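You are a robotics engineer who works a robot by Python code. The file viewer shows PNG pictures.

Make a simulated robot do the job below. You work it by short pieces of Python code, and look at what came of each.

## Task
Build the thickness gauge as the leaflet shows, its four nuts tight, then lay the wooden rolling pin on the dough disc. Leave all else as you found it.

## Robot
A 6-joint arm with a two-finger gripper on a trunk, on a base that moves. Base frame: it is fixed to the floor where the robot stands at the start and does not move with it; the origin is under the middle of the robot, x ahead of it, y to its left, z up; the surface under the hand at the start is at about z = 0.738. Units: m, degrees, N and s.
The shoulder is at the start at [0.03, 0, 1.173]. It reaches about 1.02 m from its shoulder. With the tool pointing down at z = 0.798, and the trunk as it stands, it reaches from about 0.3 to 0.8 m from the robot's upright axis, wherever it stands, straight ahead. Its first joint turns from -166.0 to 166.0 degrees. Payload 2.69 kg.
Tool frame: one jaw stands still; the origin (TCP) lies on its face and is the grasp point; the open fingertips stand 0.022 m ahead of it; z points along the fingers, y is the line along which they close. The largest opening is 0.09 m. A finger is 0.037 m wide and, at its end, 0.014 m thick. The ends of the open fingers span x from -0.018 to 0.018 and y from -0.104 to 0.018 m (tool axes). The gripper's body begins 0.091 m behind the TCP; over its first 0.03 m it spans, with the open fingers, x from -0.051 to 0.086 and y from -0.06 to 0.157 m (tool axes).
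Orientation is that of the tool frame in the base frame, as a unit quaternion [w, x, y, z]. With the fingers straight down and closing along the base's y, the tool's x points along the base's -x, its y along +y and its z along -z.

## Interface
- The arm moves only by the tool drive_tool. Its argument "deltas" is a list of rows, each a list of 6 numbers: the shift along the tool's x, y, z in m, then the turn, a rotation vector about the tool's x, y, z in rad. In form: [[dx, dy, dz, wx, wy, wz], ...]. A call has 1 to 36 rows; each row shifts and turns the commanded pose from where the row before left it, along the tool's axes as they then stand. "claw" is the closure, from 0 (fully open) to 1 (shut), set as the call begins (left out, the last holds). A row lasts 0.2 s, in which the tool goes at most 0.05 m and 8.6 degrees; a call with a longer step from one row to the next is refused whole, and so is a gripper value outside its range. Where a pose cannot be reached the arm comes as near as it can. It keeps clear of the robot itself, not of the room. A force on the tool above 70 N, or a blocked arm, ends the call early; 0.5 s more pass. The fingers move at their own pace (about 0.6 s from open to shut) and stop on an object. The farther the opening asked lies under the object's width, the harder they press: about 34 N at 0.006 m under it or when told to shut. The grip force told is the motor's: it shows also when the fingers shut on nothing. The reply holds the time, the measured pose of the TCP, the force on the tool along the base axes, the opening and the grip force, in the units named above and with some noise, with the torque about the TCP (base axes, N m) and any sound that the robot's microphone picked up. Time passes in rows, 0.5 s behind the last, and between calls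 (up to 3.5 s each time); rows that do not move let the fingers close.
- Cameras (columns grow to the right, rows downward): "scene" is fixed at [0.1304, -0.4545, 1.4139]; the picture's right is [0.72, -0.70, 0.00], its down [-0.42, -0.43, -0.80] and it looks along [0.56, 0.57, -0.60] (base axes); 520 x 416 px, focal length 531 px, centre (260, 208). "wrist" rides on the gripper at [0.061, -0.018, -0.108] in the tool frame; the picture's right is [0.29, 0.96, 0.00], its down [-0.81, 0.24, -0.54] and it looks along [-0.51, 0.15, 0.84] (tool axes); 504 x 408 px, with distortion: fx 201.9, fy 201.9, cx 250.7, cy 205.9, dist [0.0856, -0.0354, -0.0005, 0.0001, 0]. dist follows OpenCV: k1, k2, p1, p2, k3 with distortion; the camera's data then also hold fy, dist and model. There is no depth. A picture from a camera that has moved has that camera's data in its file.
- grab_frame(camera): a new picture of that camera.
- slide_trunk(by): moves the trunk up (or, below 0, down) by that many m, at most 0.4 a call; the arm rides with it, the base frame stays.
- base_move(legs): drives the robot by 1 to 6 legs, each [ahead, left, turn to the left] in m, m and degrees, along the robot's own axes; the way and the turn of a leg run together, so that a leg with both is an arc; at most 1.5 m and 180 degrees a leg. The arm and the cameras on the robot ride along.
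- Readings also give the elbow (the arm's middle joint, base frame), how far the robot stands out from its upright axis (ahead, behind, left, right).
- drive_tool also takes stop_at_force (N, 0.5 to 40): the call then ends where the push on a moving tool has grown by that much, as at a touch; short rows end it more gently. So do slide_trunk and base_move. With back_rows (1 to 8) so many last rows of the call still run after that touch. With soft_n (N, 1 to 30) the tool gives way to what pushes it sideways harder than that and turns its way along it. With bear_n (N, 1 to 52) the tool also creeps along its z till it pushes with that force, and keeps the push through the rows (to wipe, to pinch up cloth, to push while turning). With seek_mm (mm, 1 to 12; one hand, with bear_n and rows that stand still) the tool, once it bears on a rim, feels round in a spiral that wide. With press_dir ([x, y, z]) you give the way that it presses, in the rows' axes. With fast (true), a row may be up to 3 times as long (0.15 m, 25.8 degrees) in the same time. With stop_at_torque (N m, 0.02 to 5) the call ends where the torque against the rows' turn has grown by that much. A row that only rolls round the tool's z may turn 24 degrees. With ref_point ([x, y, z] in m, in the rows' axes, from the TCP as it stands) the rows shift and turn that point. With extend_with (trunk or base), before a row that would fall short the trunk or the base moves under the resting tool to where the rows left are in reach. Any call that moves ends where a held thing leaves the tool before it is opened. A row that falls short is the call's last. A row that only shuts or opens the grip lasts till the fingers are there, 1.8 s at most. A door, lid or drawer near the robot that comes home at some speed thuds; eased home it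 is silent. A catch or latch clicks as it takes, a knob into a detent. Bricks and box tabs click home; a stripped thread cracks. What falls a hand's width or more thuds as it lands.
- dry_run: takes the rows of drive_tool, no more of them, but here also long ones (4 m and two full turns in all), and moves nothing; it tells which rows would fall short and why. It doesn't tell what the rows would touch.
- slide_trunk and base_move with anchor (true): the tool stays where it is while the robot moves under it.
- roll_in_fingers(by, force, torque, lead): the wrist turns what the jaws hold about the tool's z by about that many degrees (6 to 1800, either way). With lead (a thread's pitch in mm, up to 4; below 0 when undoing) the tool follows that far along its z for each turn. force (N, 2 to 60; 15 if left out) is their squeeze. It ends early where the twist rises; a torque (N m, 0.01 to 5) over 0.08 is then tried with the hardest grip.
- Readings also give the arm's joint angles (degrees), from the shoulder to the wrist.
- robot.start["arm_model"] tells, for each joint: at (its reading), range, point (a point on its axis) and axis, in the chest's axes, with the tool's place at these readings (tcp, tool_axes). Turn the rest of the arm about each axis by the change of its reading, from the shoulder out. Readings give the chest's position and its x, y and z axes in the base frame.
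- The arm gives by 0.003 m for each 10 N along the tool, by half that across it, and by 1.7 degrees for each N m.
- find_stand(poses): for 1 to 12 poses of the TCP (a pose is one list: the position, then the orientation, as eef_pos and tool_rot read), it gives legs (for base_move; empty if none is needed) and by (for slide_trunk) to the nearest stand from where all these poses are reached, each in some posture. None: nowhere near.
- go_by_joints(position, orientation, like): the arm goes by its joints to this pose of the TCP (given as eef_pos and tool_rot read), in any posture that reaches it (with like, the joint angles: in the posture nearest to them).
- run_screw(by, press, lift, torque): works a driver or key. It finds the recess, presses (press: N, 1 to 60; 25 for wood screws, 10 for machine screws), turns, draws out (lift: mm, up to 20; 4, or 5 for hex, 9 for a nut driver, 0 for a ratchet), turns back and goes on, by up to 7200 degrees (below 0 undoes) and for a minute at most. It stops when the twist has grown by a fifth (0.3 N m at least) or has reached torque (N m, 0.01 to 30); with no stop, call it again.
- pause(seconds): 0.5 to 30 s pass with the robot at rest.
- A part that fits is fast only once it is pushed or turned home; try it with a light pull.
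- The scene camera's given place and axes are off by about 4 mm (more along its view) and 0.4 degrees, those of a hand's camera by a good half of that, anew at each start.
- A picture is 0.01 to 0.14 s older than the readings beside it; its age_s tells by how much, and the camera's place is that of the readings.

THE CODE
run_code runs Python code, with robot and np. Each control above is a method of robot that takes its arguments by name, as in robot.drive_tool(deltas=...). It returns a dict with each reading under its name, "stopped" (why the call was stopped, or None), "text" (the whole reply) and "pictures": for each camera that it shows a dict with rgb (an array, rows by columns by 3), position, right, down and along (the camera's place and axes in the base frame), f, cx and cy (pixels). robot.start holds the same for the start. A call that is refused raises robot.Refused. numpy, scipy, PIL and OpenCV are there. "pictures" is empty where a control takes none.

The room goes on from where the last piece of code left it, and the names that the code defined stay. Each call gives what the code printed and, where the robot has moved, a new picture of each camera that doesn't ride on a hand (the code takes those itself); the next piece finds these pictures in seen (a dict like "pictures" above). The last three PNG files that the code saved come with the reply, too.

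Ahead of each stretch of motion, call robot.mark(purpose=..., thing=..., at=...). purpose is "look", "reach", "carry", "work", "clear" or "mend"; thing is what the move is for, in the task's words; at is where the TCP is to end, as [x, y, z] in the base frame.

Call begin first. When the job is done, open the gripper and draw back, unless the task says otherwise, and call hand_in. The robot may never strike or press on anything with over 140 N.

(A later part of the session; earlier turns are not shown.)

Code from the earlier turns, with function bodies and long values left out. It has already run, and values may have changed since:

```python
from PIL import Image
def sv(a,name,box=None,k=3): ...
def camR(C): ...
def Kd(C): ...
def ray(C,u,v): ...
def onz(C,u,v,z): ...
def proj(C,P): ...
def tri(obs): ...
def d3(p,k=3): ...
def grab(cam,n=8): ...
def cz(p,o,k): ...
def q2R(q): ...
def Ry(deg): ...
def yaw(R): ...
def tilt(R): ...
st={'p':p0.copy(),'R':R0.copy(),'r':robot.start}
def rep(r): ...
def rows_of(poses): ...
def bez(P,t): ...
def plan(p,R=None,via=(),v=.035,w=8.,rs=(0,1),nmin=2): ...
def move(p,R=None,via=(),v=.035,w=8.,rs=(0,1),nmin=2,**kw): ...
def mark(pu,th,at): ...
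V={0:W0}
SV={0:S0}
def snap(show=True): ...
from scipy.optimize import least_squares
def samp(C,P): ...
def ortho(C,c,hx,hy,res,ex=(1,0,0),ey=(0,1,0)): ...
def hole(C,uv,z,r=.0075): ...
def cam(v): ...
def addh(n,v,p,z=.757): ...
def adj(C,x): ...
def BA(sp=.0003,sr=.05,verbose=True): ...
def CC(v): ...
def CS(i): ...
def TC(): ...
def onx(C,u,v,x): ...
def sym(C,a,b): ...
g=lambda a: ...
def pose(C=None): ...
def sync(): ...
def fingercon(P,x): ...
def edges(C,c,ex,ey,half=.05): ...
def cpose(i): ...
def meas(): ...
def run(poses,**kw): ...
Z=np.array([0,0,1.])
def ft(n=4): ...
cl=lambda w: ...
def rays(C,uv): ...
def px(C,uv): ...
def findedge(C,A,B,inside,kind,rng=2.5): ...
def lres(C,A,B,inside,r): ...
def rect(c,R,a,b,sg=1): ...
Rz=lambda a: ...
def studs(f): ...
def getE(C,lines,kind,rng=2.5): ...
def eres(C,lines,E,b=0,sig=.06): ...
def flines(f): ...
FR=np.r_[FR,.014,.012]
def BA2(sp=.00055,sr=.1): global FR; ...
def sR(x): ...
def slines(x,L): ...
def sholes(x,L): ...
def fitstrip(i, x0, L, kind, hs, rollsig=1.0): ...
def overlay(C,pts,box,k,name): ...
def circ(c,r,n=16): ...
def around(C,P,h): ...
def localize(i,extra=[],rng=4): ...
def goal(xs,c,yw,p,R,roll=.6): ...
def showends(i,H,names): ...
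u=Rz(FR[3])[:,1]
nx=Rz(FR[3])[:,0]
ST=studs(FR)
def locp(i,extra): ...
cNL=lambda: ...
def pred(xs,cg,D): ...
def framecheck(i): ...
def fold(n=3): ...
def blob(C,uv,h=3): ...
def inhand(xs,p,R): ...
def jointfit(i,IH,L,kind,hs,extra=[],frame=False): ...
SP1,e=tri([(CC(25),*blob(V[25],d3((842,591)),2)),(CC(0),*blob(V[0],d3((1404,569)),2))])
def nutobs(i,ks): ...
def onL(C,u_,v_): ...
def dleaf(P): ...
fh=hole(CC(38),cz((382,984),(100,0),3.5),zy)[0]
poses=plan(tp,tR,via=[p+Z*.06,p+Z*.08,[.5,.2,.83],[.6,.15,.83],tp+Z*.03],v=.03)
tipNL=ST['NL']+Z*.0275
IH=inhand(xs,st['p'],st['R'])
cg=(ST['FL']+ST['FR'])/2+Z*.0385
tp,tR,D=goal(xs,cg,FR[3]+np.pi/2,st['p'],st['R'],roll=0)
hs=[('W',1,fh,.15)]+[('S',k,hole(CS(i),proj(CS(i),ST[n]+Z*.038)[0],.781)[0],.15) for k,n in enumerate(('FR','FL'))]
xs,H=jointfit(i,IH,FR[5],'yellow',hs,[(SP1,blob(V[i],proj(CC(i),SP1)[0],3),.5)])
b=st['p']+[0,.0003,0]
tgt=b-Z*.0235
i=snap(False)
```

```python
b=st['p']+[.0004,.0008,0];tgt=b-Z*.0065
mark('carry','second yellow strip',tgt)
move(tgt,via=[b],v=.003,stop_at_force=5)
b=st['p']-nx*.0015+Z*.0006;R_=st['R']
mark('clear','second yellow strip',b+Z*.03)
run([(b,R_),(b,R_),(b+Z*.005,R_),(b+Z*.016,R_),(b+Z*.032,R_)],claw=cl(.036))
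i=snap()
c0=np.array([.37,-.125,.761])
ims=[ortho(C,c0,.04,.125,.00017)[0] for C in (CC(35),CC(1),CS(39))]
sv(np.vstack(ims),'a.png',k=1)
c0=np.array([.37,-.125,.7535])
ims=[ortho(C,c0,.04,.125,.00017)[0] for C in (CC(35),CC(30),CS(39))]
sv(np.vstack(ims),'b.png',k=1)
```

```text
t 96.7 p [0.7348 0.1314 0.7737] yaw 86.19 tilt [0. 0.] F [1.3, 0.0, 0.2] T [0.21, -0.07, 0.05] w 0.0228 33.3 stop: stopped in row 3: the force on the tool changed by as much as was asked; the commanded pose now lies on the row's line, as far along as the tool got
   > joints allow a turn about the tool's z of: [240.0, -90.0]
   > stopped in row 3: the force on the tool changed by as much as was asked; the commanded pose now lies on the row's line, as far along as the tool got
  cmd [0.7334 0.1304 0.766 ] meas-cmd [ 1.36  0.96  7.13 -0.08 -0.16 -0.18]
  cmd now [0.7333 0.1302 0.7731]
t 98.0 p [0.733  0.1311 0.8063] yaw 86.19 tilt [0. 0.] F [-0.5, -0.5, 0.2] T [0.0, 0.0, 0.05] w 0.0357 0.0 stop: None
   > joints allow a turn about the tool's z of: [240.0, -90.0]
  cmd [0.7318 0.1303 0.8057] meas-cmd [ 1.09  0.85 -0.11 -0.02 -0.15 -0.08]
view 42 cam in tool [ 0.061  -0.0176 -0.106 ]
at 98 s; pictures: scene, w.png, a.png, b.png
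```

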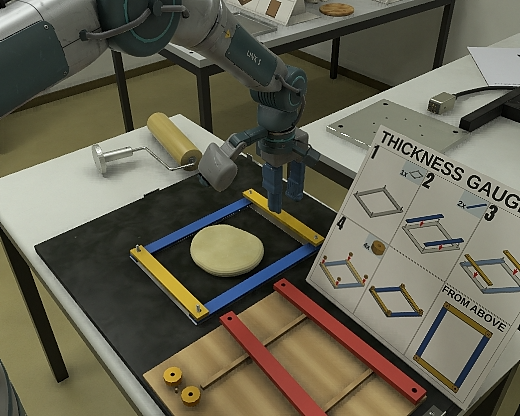

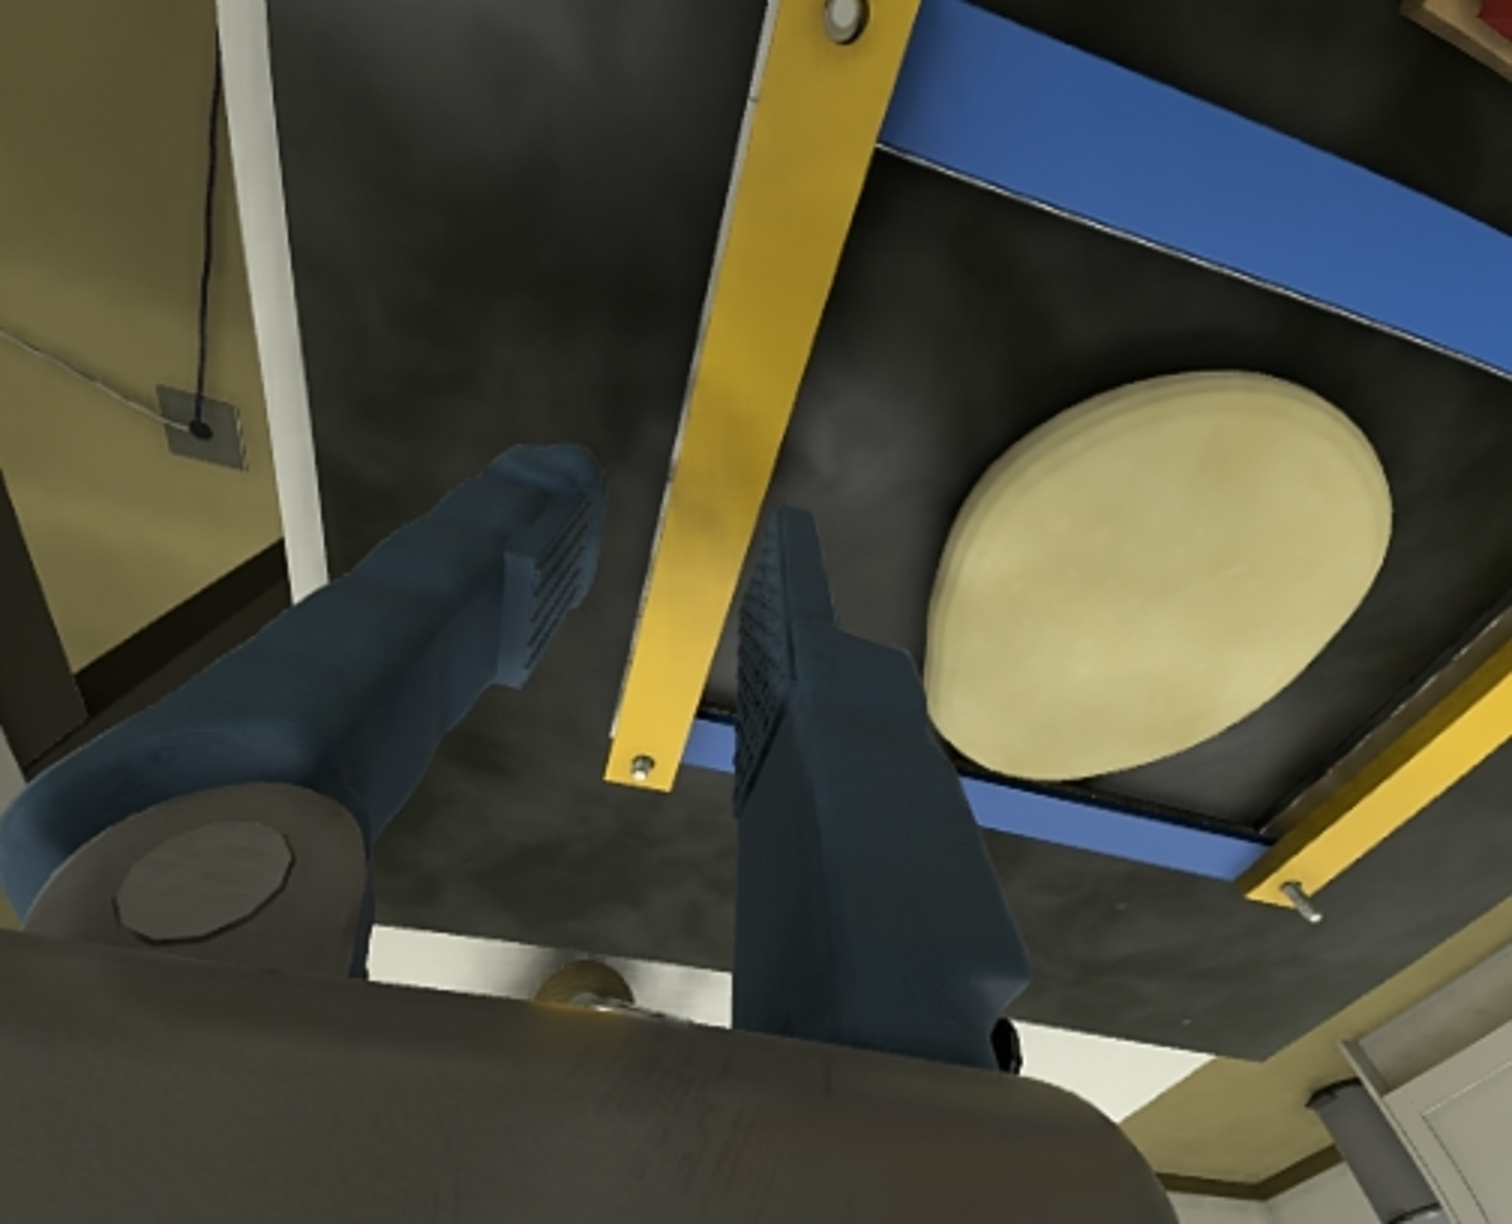

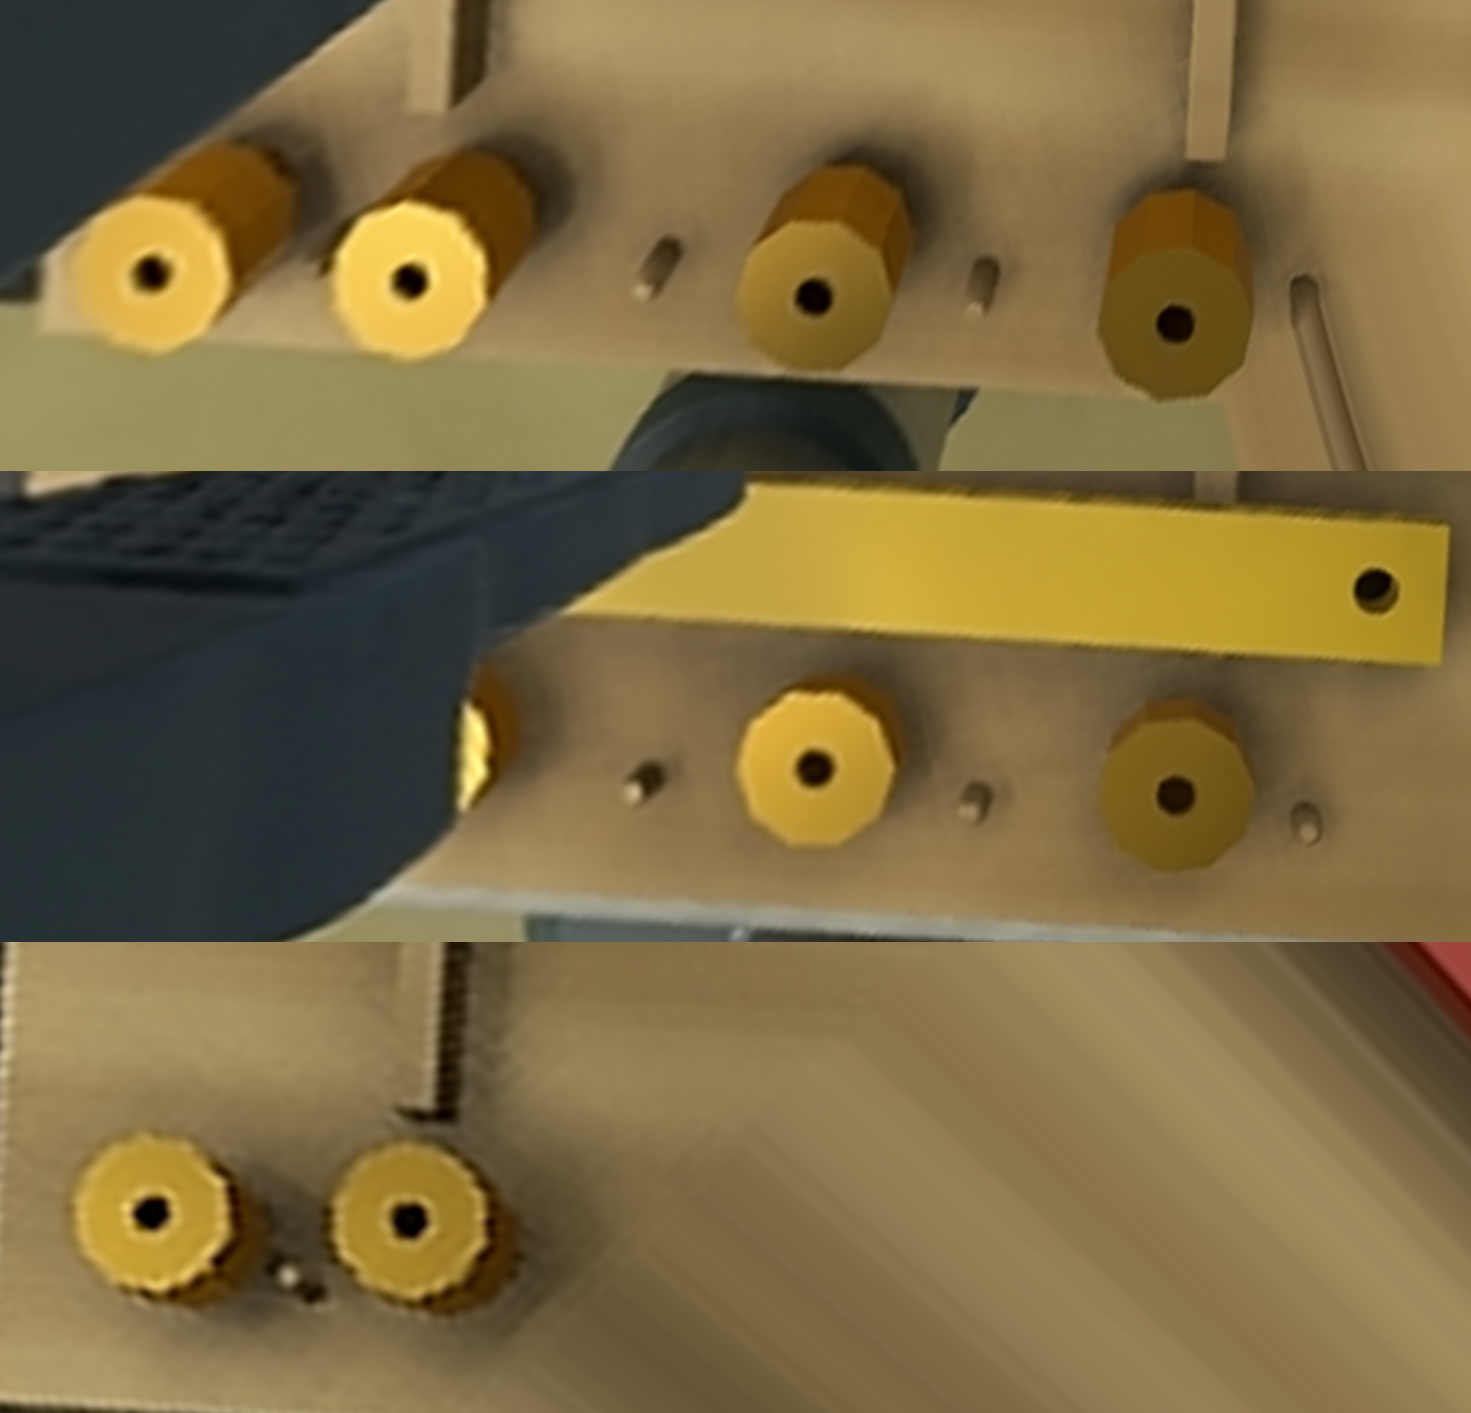

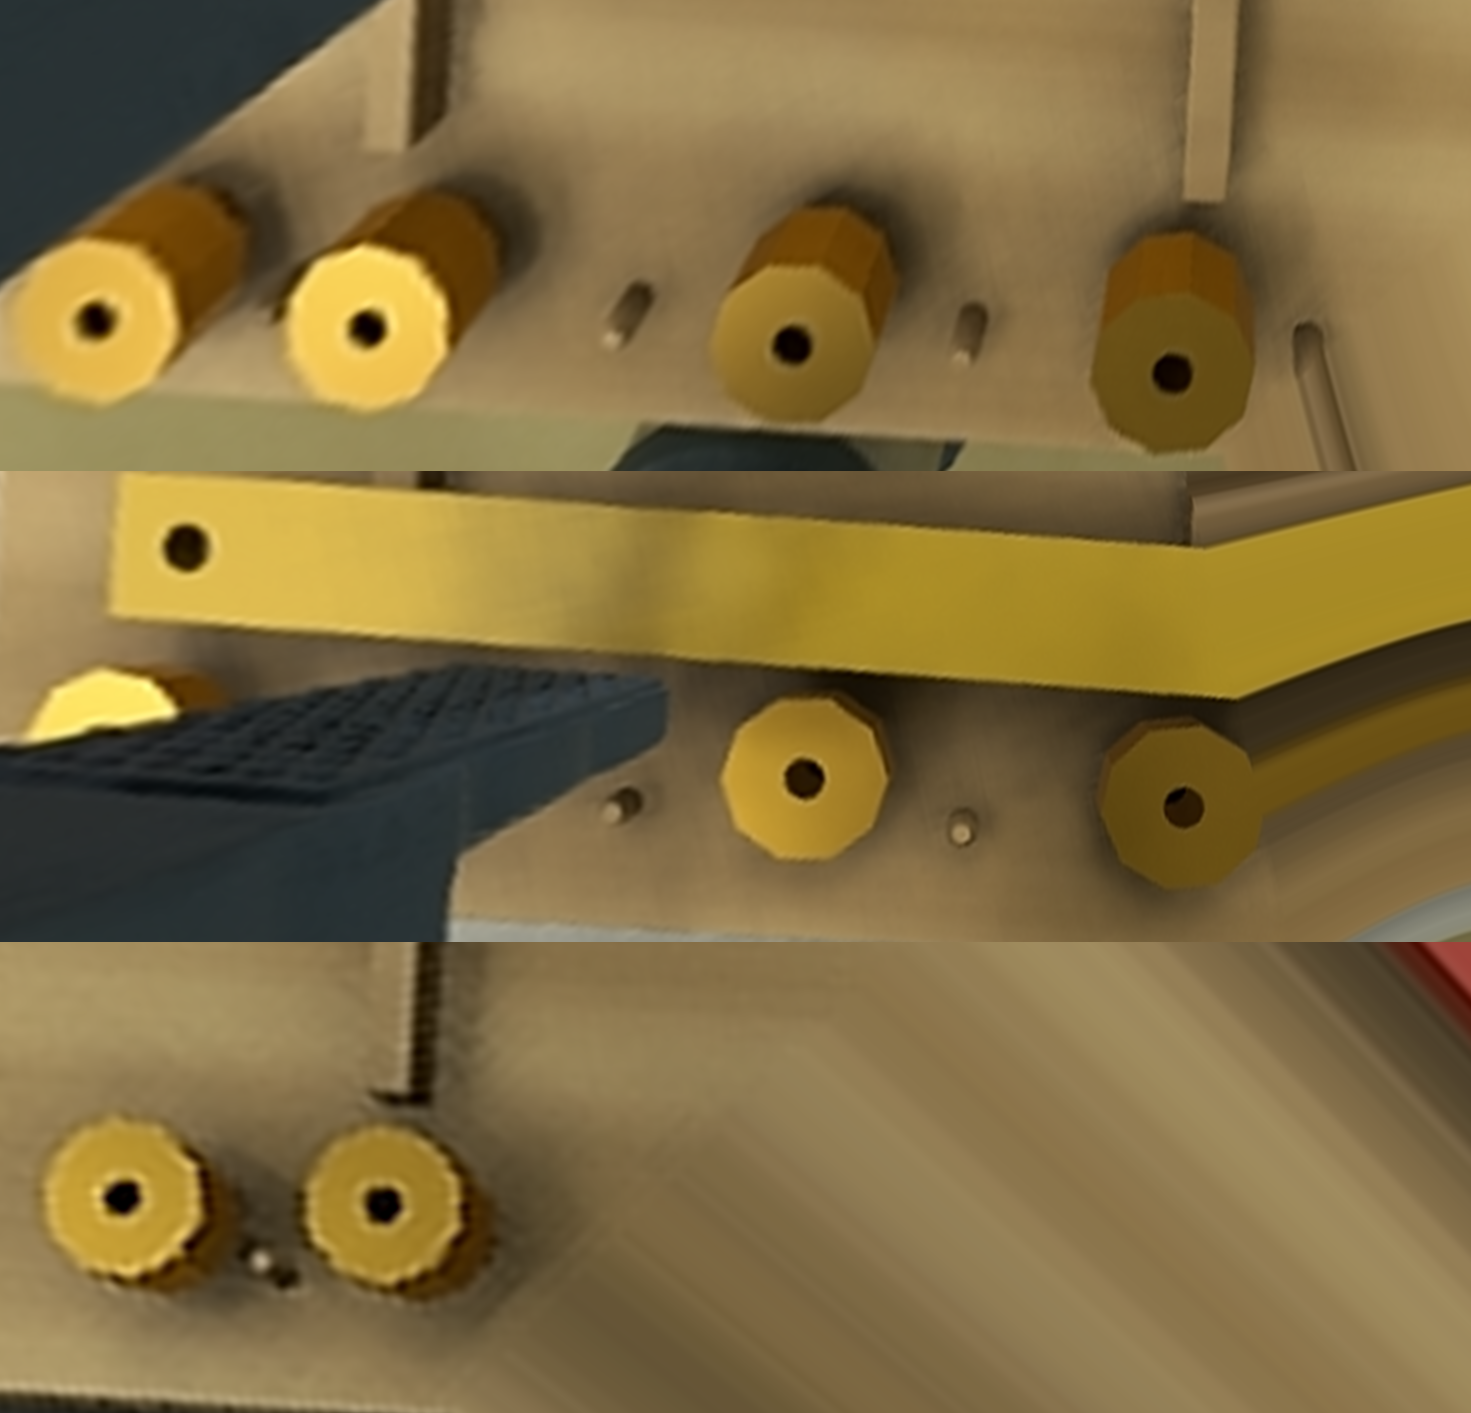

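```python
locp(42,[(SP1,blob(V[42],d3((1122,905)),2),.5),(tipNL,d3((1315,917)),.5),(ST['FL']+Z*.0275,d3((640,775)),.4),(ST['FR']+Z*.0275,d3((846,13)),.4)])
sv(np.hstack([V[42]['rgb'][0:40,262:302],V[42]['rgb'][236:276,194:234]]),'a.png',None,18)
sv(np.hstack([SV[k]['rgb'][175:265,235:335] for k in (41,42)]),'b.png',None,7)
x0=xs.copy();x0[2]=FR[2]+.0215;x0[3:5]=0
xq,H=fitstrip(42,x0,FR[5],'yellow',[],rollsig=3);print(H[0]-ST['FR'],H[1]-ST['FL'])
sv(np.hstack([V[3]['rgb'][300:340,155:195],V[2]['rgb'][283:323,160:200],V[0]['rgb'][143:183,450:490],V[0]['rgb'][86:126,310:350]]),'c.png',None,10)
```

```text
loc cost 3.4 [ 0.9 -1.  -1. ]
cost 6.7 c [0.7442 0.1284 0.7646] rpy [-0.86  0.04 86.38] hw,end [0.012  0.0119] bias [0.0186 0.0893]
[]
{'S': [(0, 64, 0.02), (1, 34, 0.02)], 'W': [(0, 259, 0.09), (1, 206, 0.09), (3, 13, 0.09)]}
[-0.0004  0.0002  0.0216] [0.     0.0002 0.0214]
at 98 s; pictures: a.png, b.png, c.png
```

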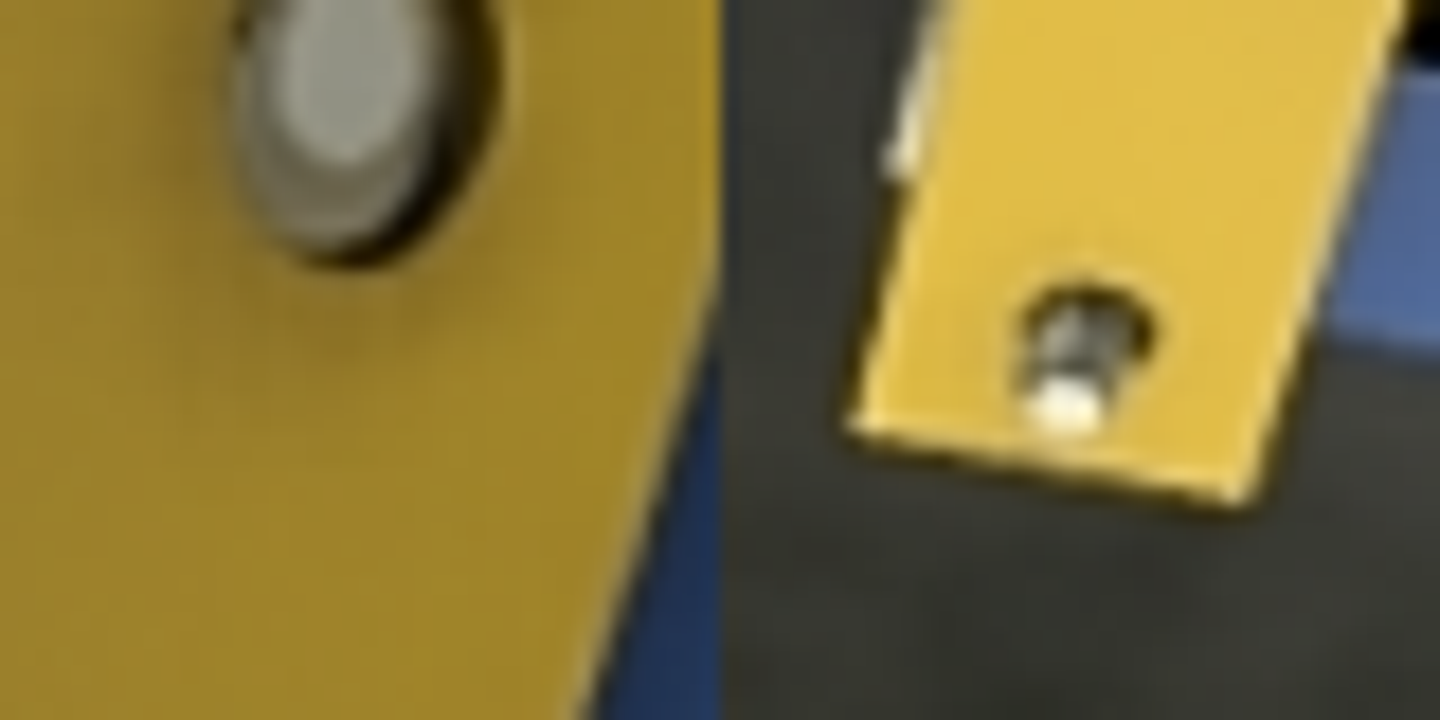

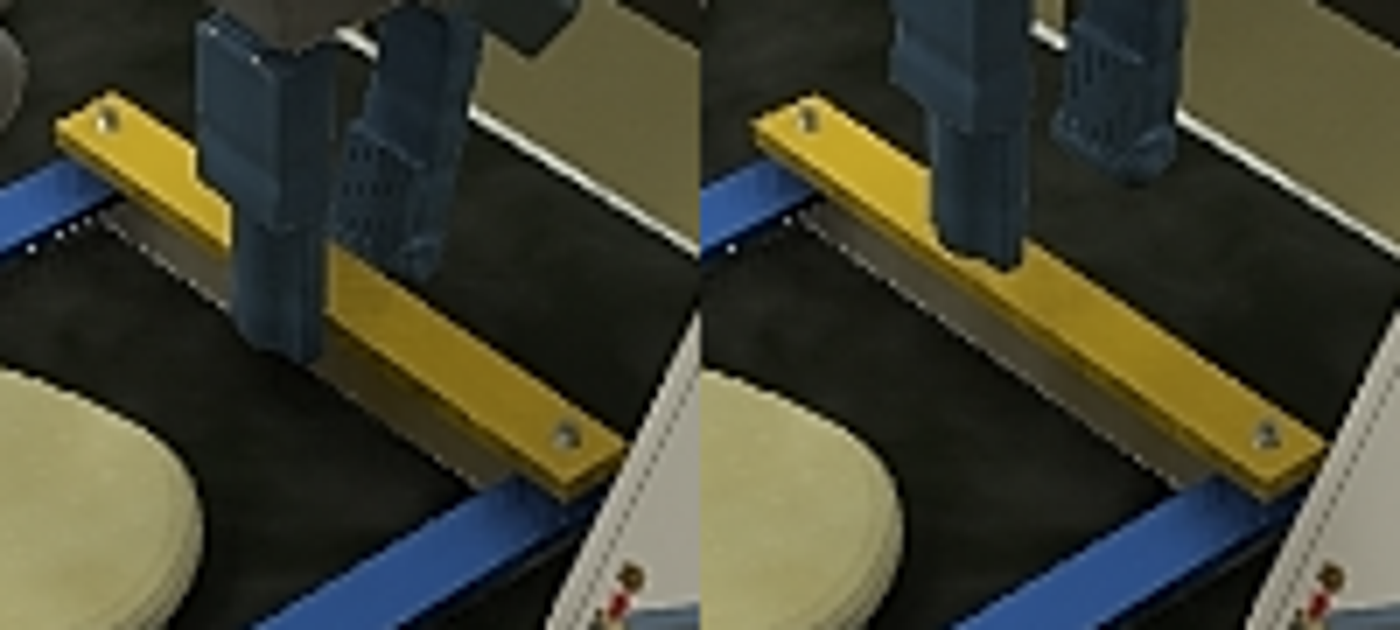

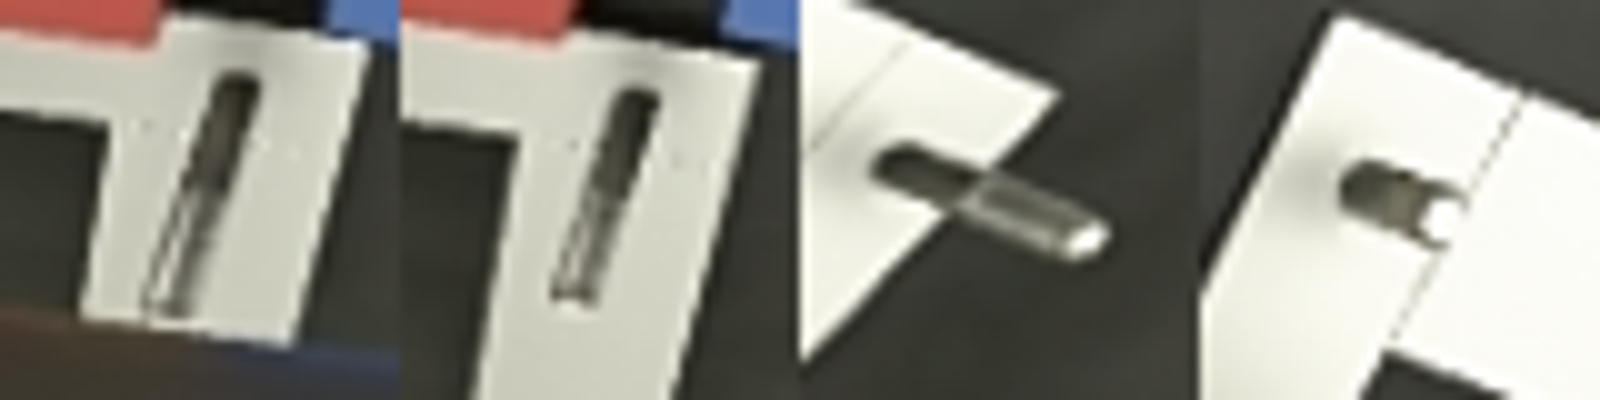

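```python
st['p']=cpose(42)[0]
tgt=xq[:3]+nx*.006+Z*.0225
mark('mend','second yellow strip',tgt)
move(tgt,via=[np.r_[tgt[:2],.797]],v=.008)
b=st['p'].copy();R_=st['R']
mark('mend','second yellow strip',b-Z*.0095)
run([(b+o*.001,R_) for o in (0*nx,0*nx,nx*.4,nx*.8,nx*1.2,nx*1.5,nx*1.5,nx*1.5)],bear_n=3)
i=snap(False);sv(np.hstack([SV[k]['rgb'][175:265,235:335] for k in (i-1,i)]),'b.png',None,7)
```

```text
t 99.4 p [0.7505 0.1306 0.7864] yaw 86.19 tilt [0.08 0.08] F [0.2, -0.3, 0.7] T [-0.01, -0.02, -0.03] w 0.0357 0.0 stop: None
   > joints allow a turn about the tool's z of: [240.0, -90.0]
  cmd [0.7502 0.1281 0.7871] meas-cmd [ 0.72  2.36 -0.38 -0.04 -0.08 -0.23]
t 101.3 p [0.752  0.1295 0.7864] yaw 86.19 tilt [0.09 0.24] F [-1.3, 0.5, 1.7] T [0.04, 0.01, 0.01] w 0.0357 0.0 stop: None
   > mean force: [-1.95, 0.1, 3.31]
   > joints allow a turn about the tool's z of: [240.0, -90.0]
  cmd [0.7517 0.128  0.7871] meas-cmd [ 0.44  1.57 -0.67 -0.13  0.01 -0.23]
view 43 cam in tool [ 0.0606 -0.0177 -0.1079]
at 101 s; pictures: scene, b.png
```

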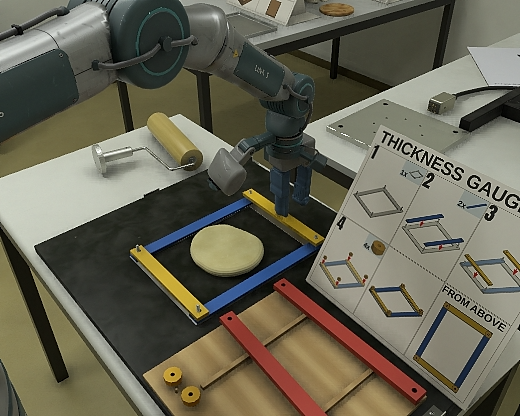

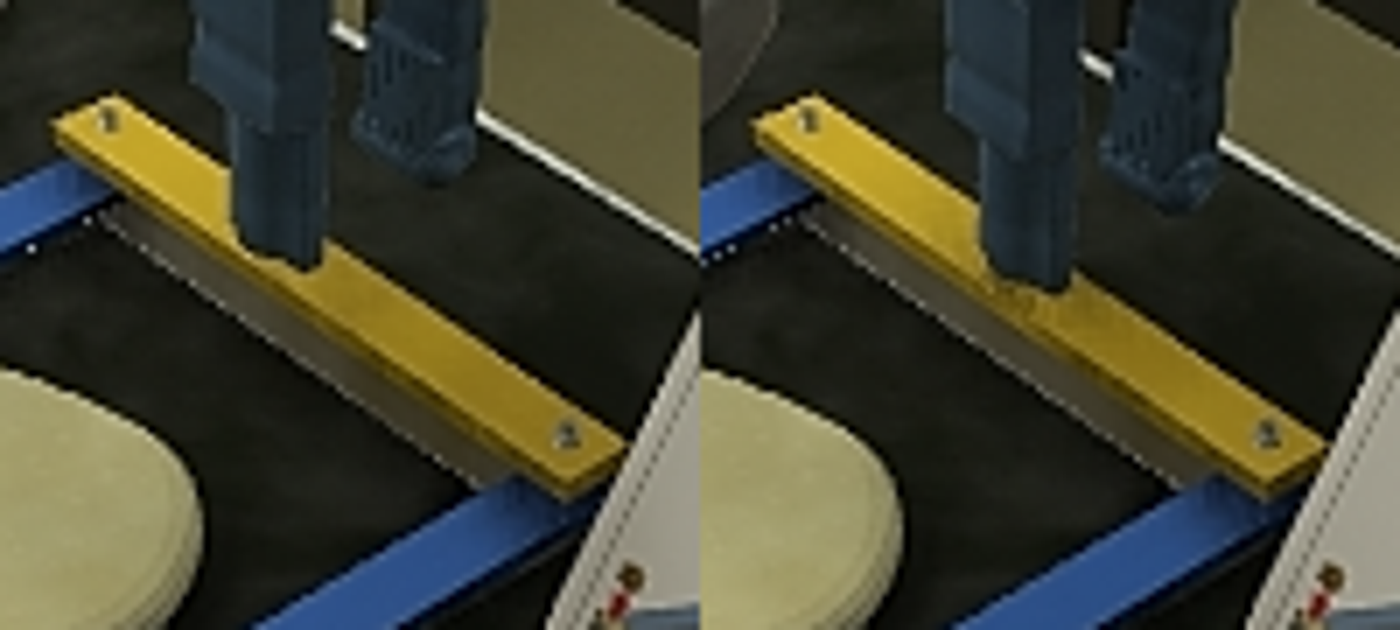

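```python
sv(np.hstack([V[43]['rgb'][0:50,310:360],V[43]['rgb'][255:305,200:250]]),'a.png',None,14)
b=st['p'].copy();R_=st['R']
run([(b+o*.001,R_) for o in (-nx*.5,-nx*.8+u*.3,-nx*.8+u*.6,-nx*.8+u*.9,-nx*.8+u*1.2,-nx*.8+u*1.5,-nx*.8+u*1.5,-nx*.8+u*1.5)],bear_n=3)
i=snap(False);sv(np.hstack([SV[k]['rgb'][175:265,235:335] for k in (i-1,i)]),'b.png',None,7)
sv(np.hstack([V[i]['rgb'][0:50,310:360],V[i]['rgb'][255:305,200:250]]),'c.png',None,14)
```

```text
t 103.2 p [0.7514 0.1305 0.7867] yaw 86.19 tilt [-0.08  0.08] F [0.6, -1.1, 4.8] T [-0.03, -0.12, -0.01] w 0.0357 0.1 stop: None
   > mean force: [-0.29, -0.92, 3.29]
   > joints allow a turn about the tool's z of: [240.0, -90.0]
  cmd [0.751  0.1295 0.7871] meas-cmd [ 0.35  1.53 -0.26 -0.12 -0.03 -0.17]
view 44 cam in tool [ 0.0599 -0.0176 -0.1078]
at 103 s; pictures: scene, a.png, b.png, c.png
```

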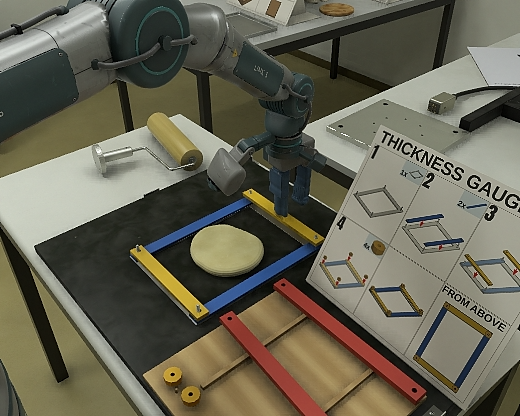

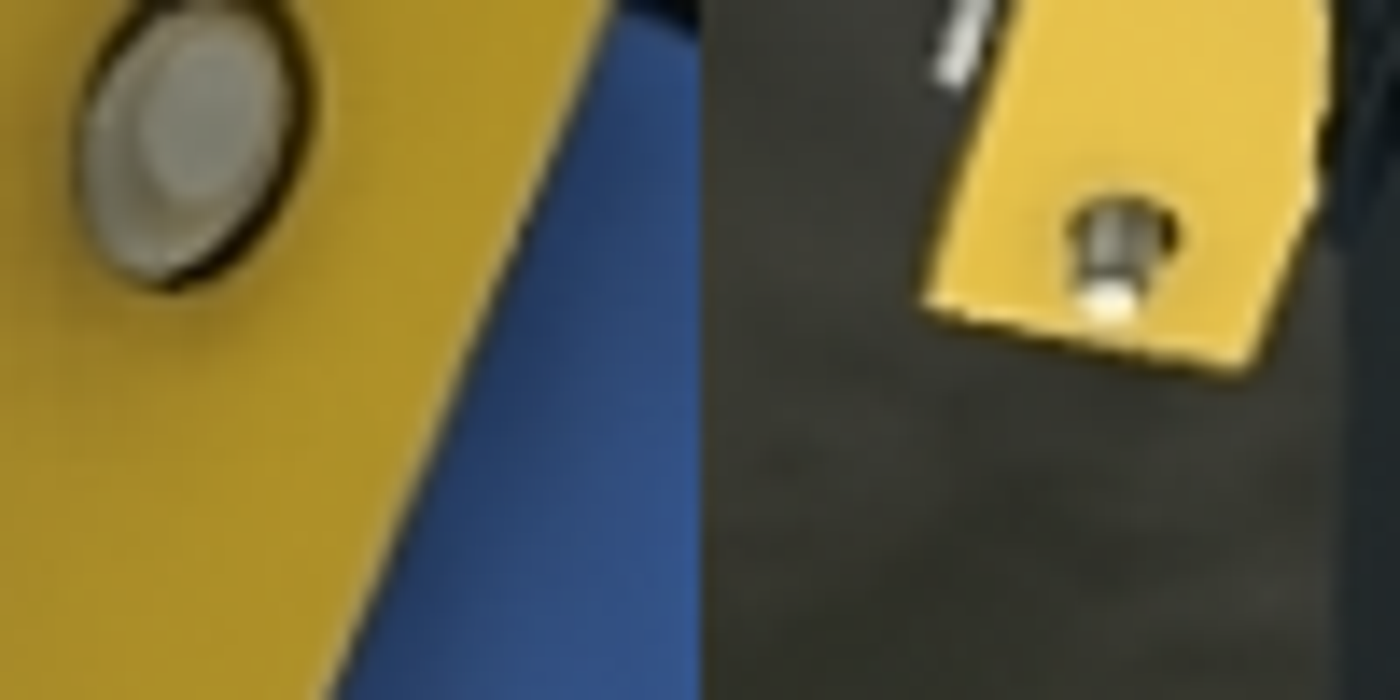

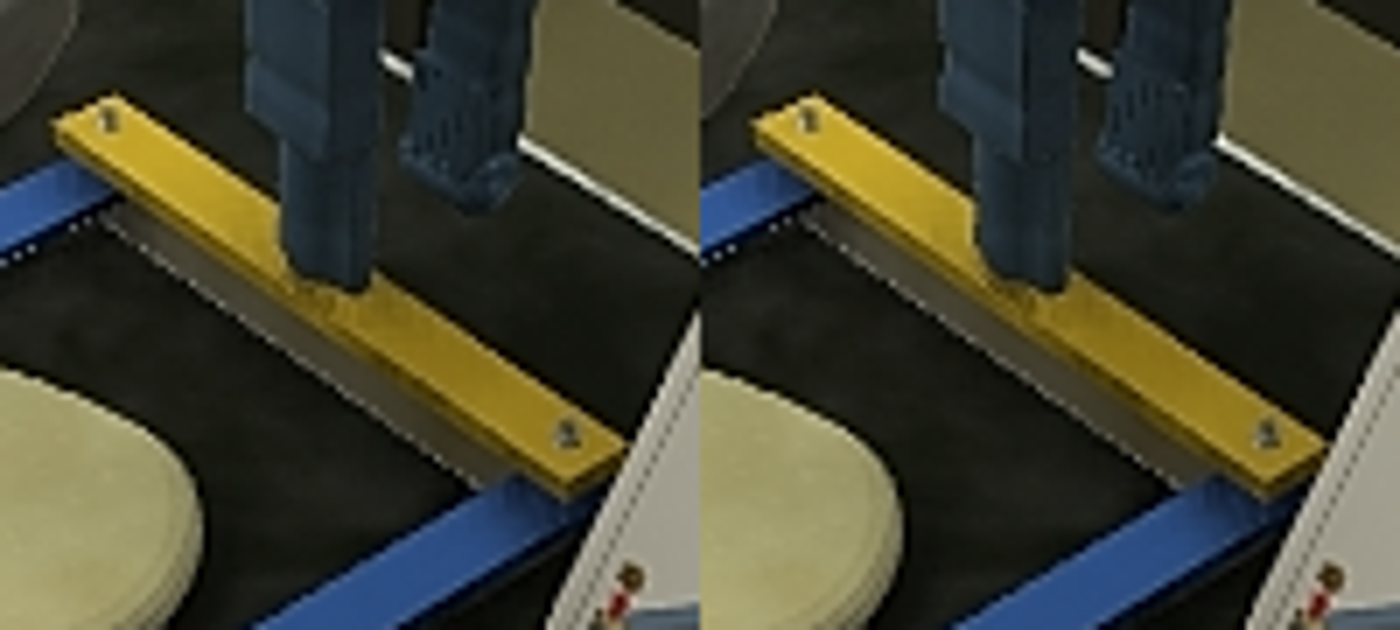

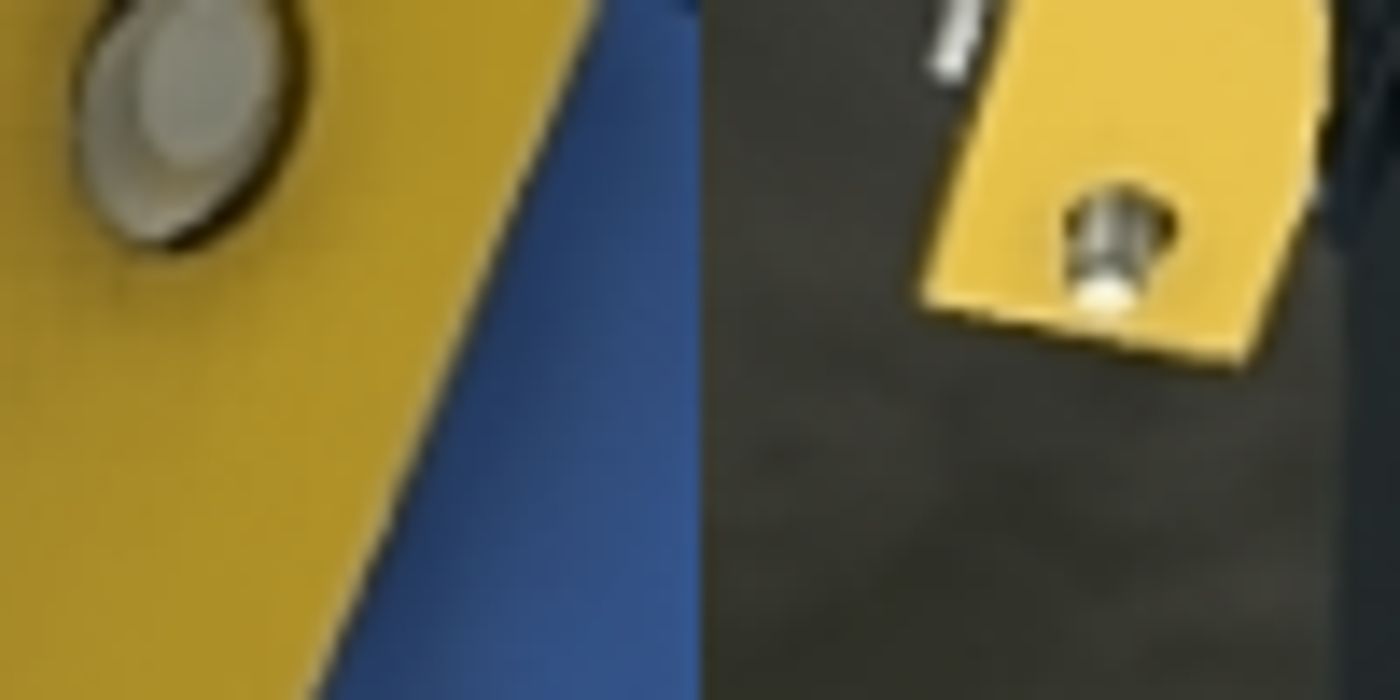

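```python
locp(43,[(SP1,blob(V[43],proj(CC(43),SP1)[0],4),.5),(ST['FL']+Z*.0275,cz((1110-700,298),(200,255),14),.2),(ST['FR']+Z*.0275,cz((212,108),(310,0),14),.2)])
zt=FR[2]+.0215
rim=[(73,170),(90,80),(130,5),(280,5),(312,60),(318,120),(290,200),(235,268),(165,294),(100,265)]
Q=np.array([onz(CC(43),*cz(q,(310,0),14),zt) for q in rim]);s=least_squares(lambda x:np.linalg.norm(Q[:,:2]-x[:2],axis=1)-x[2],np.r_[ST['FR'][:2],.004],x_scale=.001);print(s.x[:2]-ST['FR'][:2],s.x[2],s.fun*1e3)
x0=xq.copy();xq,H=fitstrip(43,x0,FR[5],'yellow',[('W',0,proj(CC(43),np.r_[s.x[:2],zt])[0],.3)],rollsig=3);print((H[0]-ST['FR'])*1e3,(H[1]-ST['FL'])*1e3)
tl=[overlay(CC(43),np.r_[circ(ST[n]+Z*.0215,.003,30),circ(h,.004,40),circ(ST[n]+Z*.0275,.002,20)],bx,14,None) for n,h,bx in zip(('FR','FL'),H,[(310,0,360,50),(200,255,250,305)])]
Image.fromarray(np.hstack(tl)).save('a.png')
```

```text
loc cost 3.4 [ 1.5  0.1 -1.2]
[-0.0009 -0.0007] 0.004040912398022993 [-0.0346 -0.0735  0.1201 -0.1572  0.0298  0.1489 -0.0239 -0.0608 -0.0359  0.0871]
cost 11.9 c [0.7439 0.1276 0.7649] rpy [ 0.15 -0.05 86.41] hw,end [0.0121 0.0123] bias [0.0015 0.0892]
[('W', 0, array([-0.54, -0.06]))]
{'S': [(0, 66, -0.02), (1, 33, 0.03), (2, 6, -0.01)], 'W': [(0, 247, 0.1), (1, 147, 0.07), (3, 13, 0.11)]}
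[-0.6071 -0.5976 21.7401] [-0.3415 -0.6142 21.9051]
at 103 s; pictures: a.png
```

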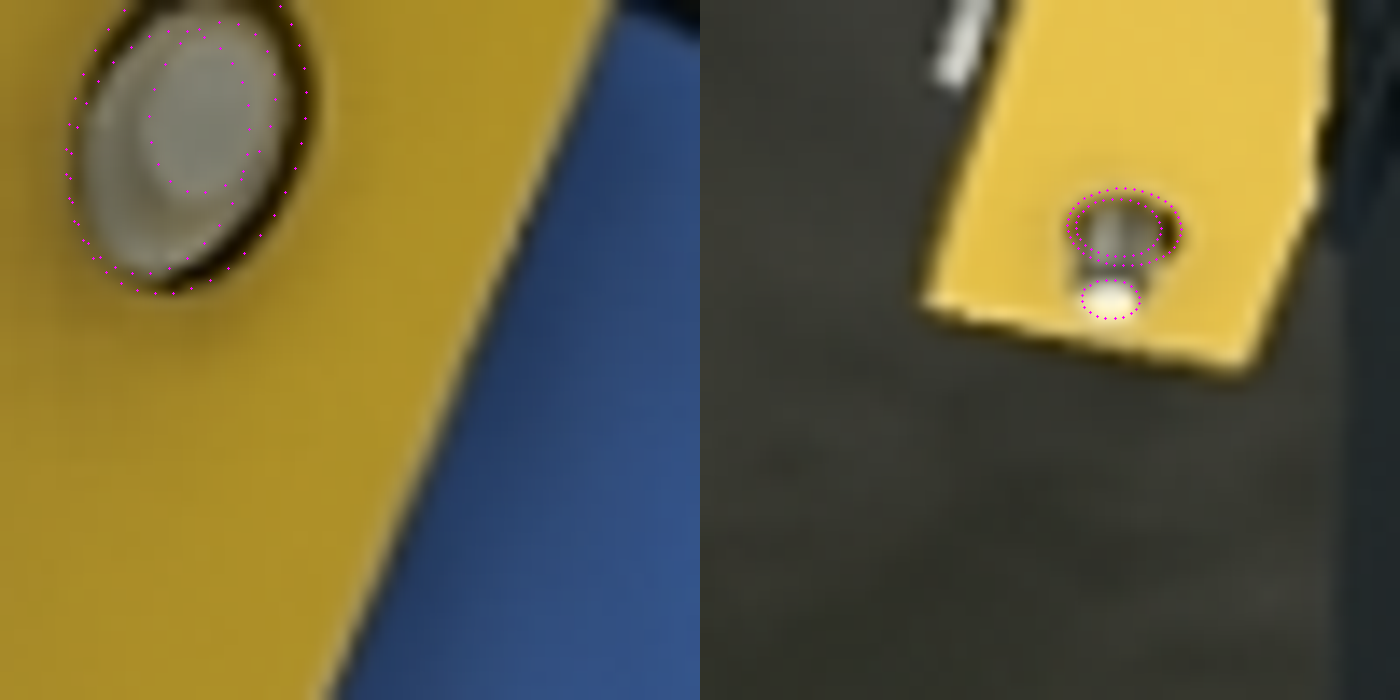

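```python
st['p']=cpose(43)[0]+(-nx*.8+u*1.5)*.001;st['p'][2]=.7866
tgt=xq[:3]-nx*.014;tgt[2]=.7735
mark('mend','second yellow strip',tgt)
move(tgt,via=[st['p']+Z*.008,np.r_[tgt[:2],.80]-nx*.004,np.r_[tgt[:2],.795]-nx*.002],v=.007)
b=st['p'].copy()
run([(b+nx*s*.001,R_) for s in (.8,1.6,2.2,2.8)],stop_at_force=3)
i=snap(False);sv(np.hstack([SV[k]['rgb'][175:265,235:335] for k in (i-1,i)]),'b.png',None,7);sv(V[i]['rgb'],'w.png',(100,0,420,350),3.5)
```

```text
t 105.5 p [0.7324 0.1292 0.7729] yaw 86.19 tilt [0.08 0.08] F [0.0, 0.1, -0.3] T [-0.01, 0.0, -0.01] w 0.0357 0.1 stop: None
   > joints allow a turn about the tool's z of: [240.0, -90.0]
  cmd [0.7299 0.1285 0.7735] meas-cmd [ 2.05  1.11 -0.65 -0.13 -0.05 -0.13]
t 106.8 p [0.7347 0.1307 0.7725] yaw 86.19 tilt [0.08 0.08] F [0.3, 0.2, -0.2] T [-0.04, 0.02, 0.0] w 0.0357 0.0 stop: None
   > joints allow a turn about the tool's z of: [240.0, -90.0]
  cmd [0.7327 0.1283 0.7735] meas-cmd [ 2.63  2.41 -0.88 -0.09 -0.08 -0.13]
view 45 cam in tool [ 0.0606 -0.019  -0.1079]
at 107 s; pictures: scene, b.png, w.png
```

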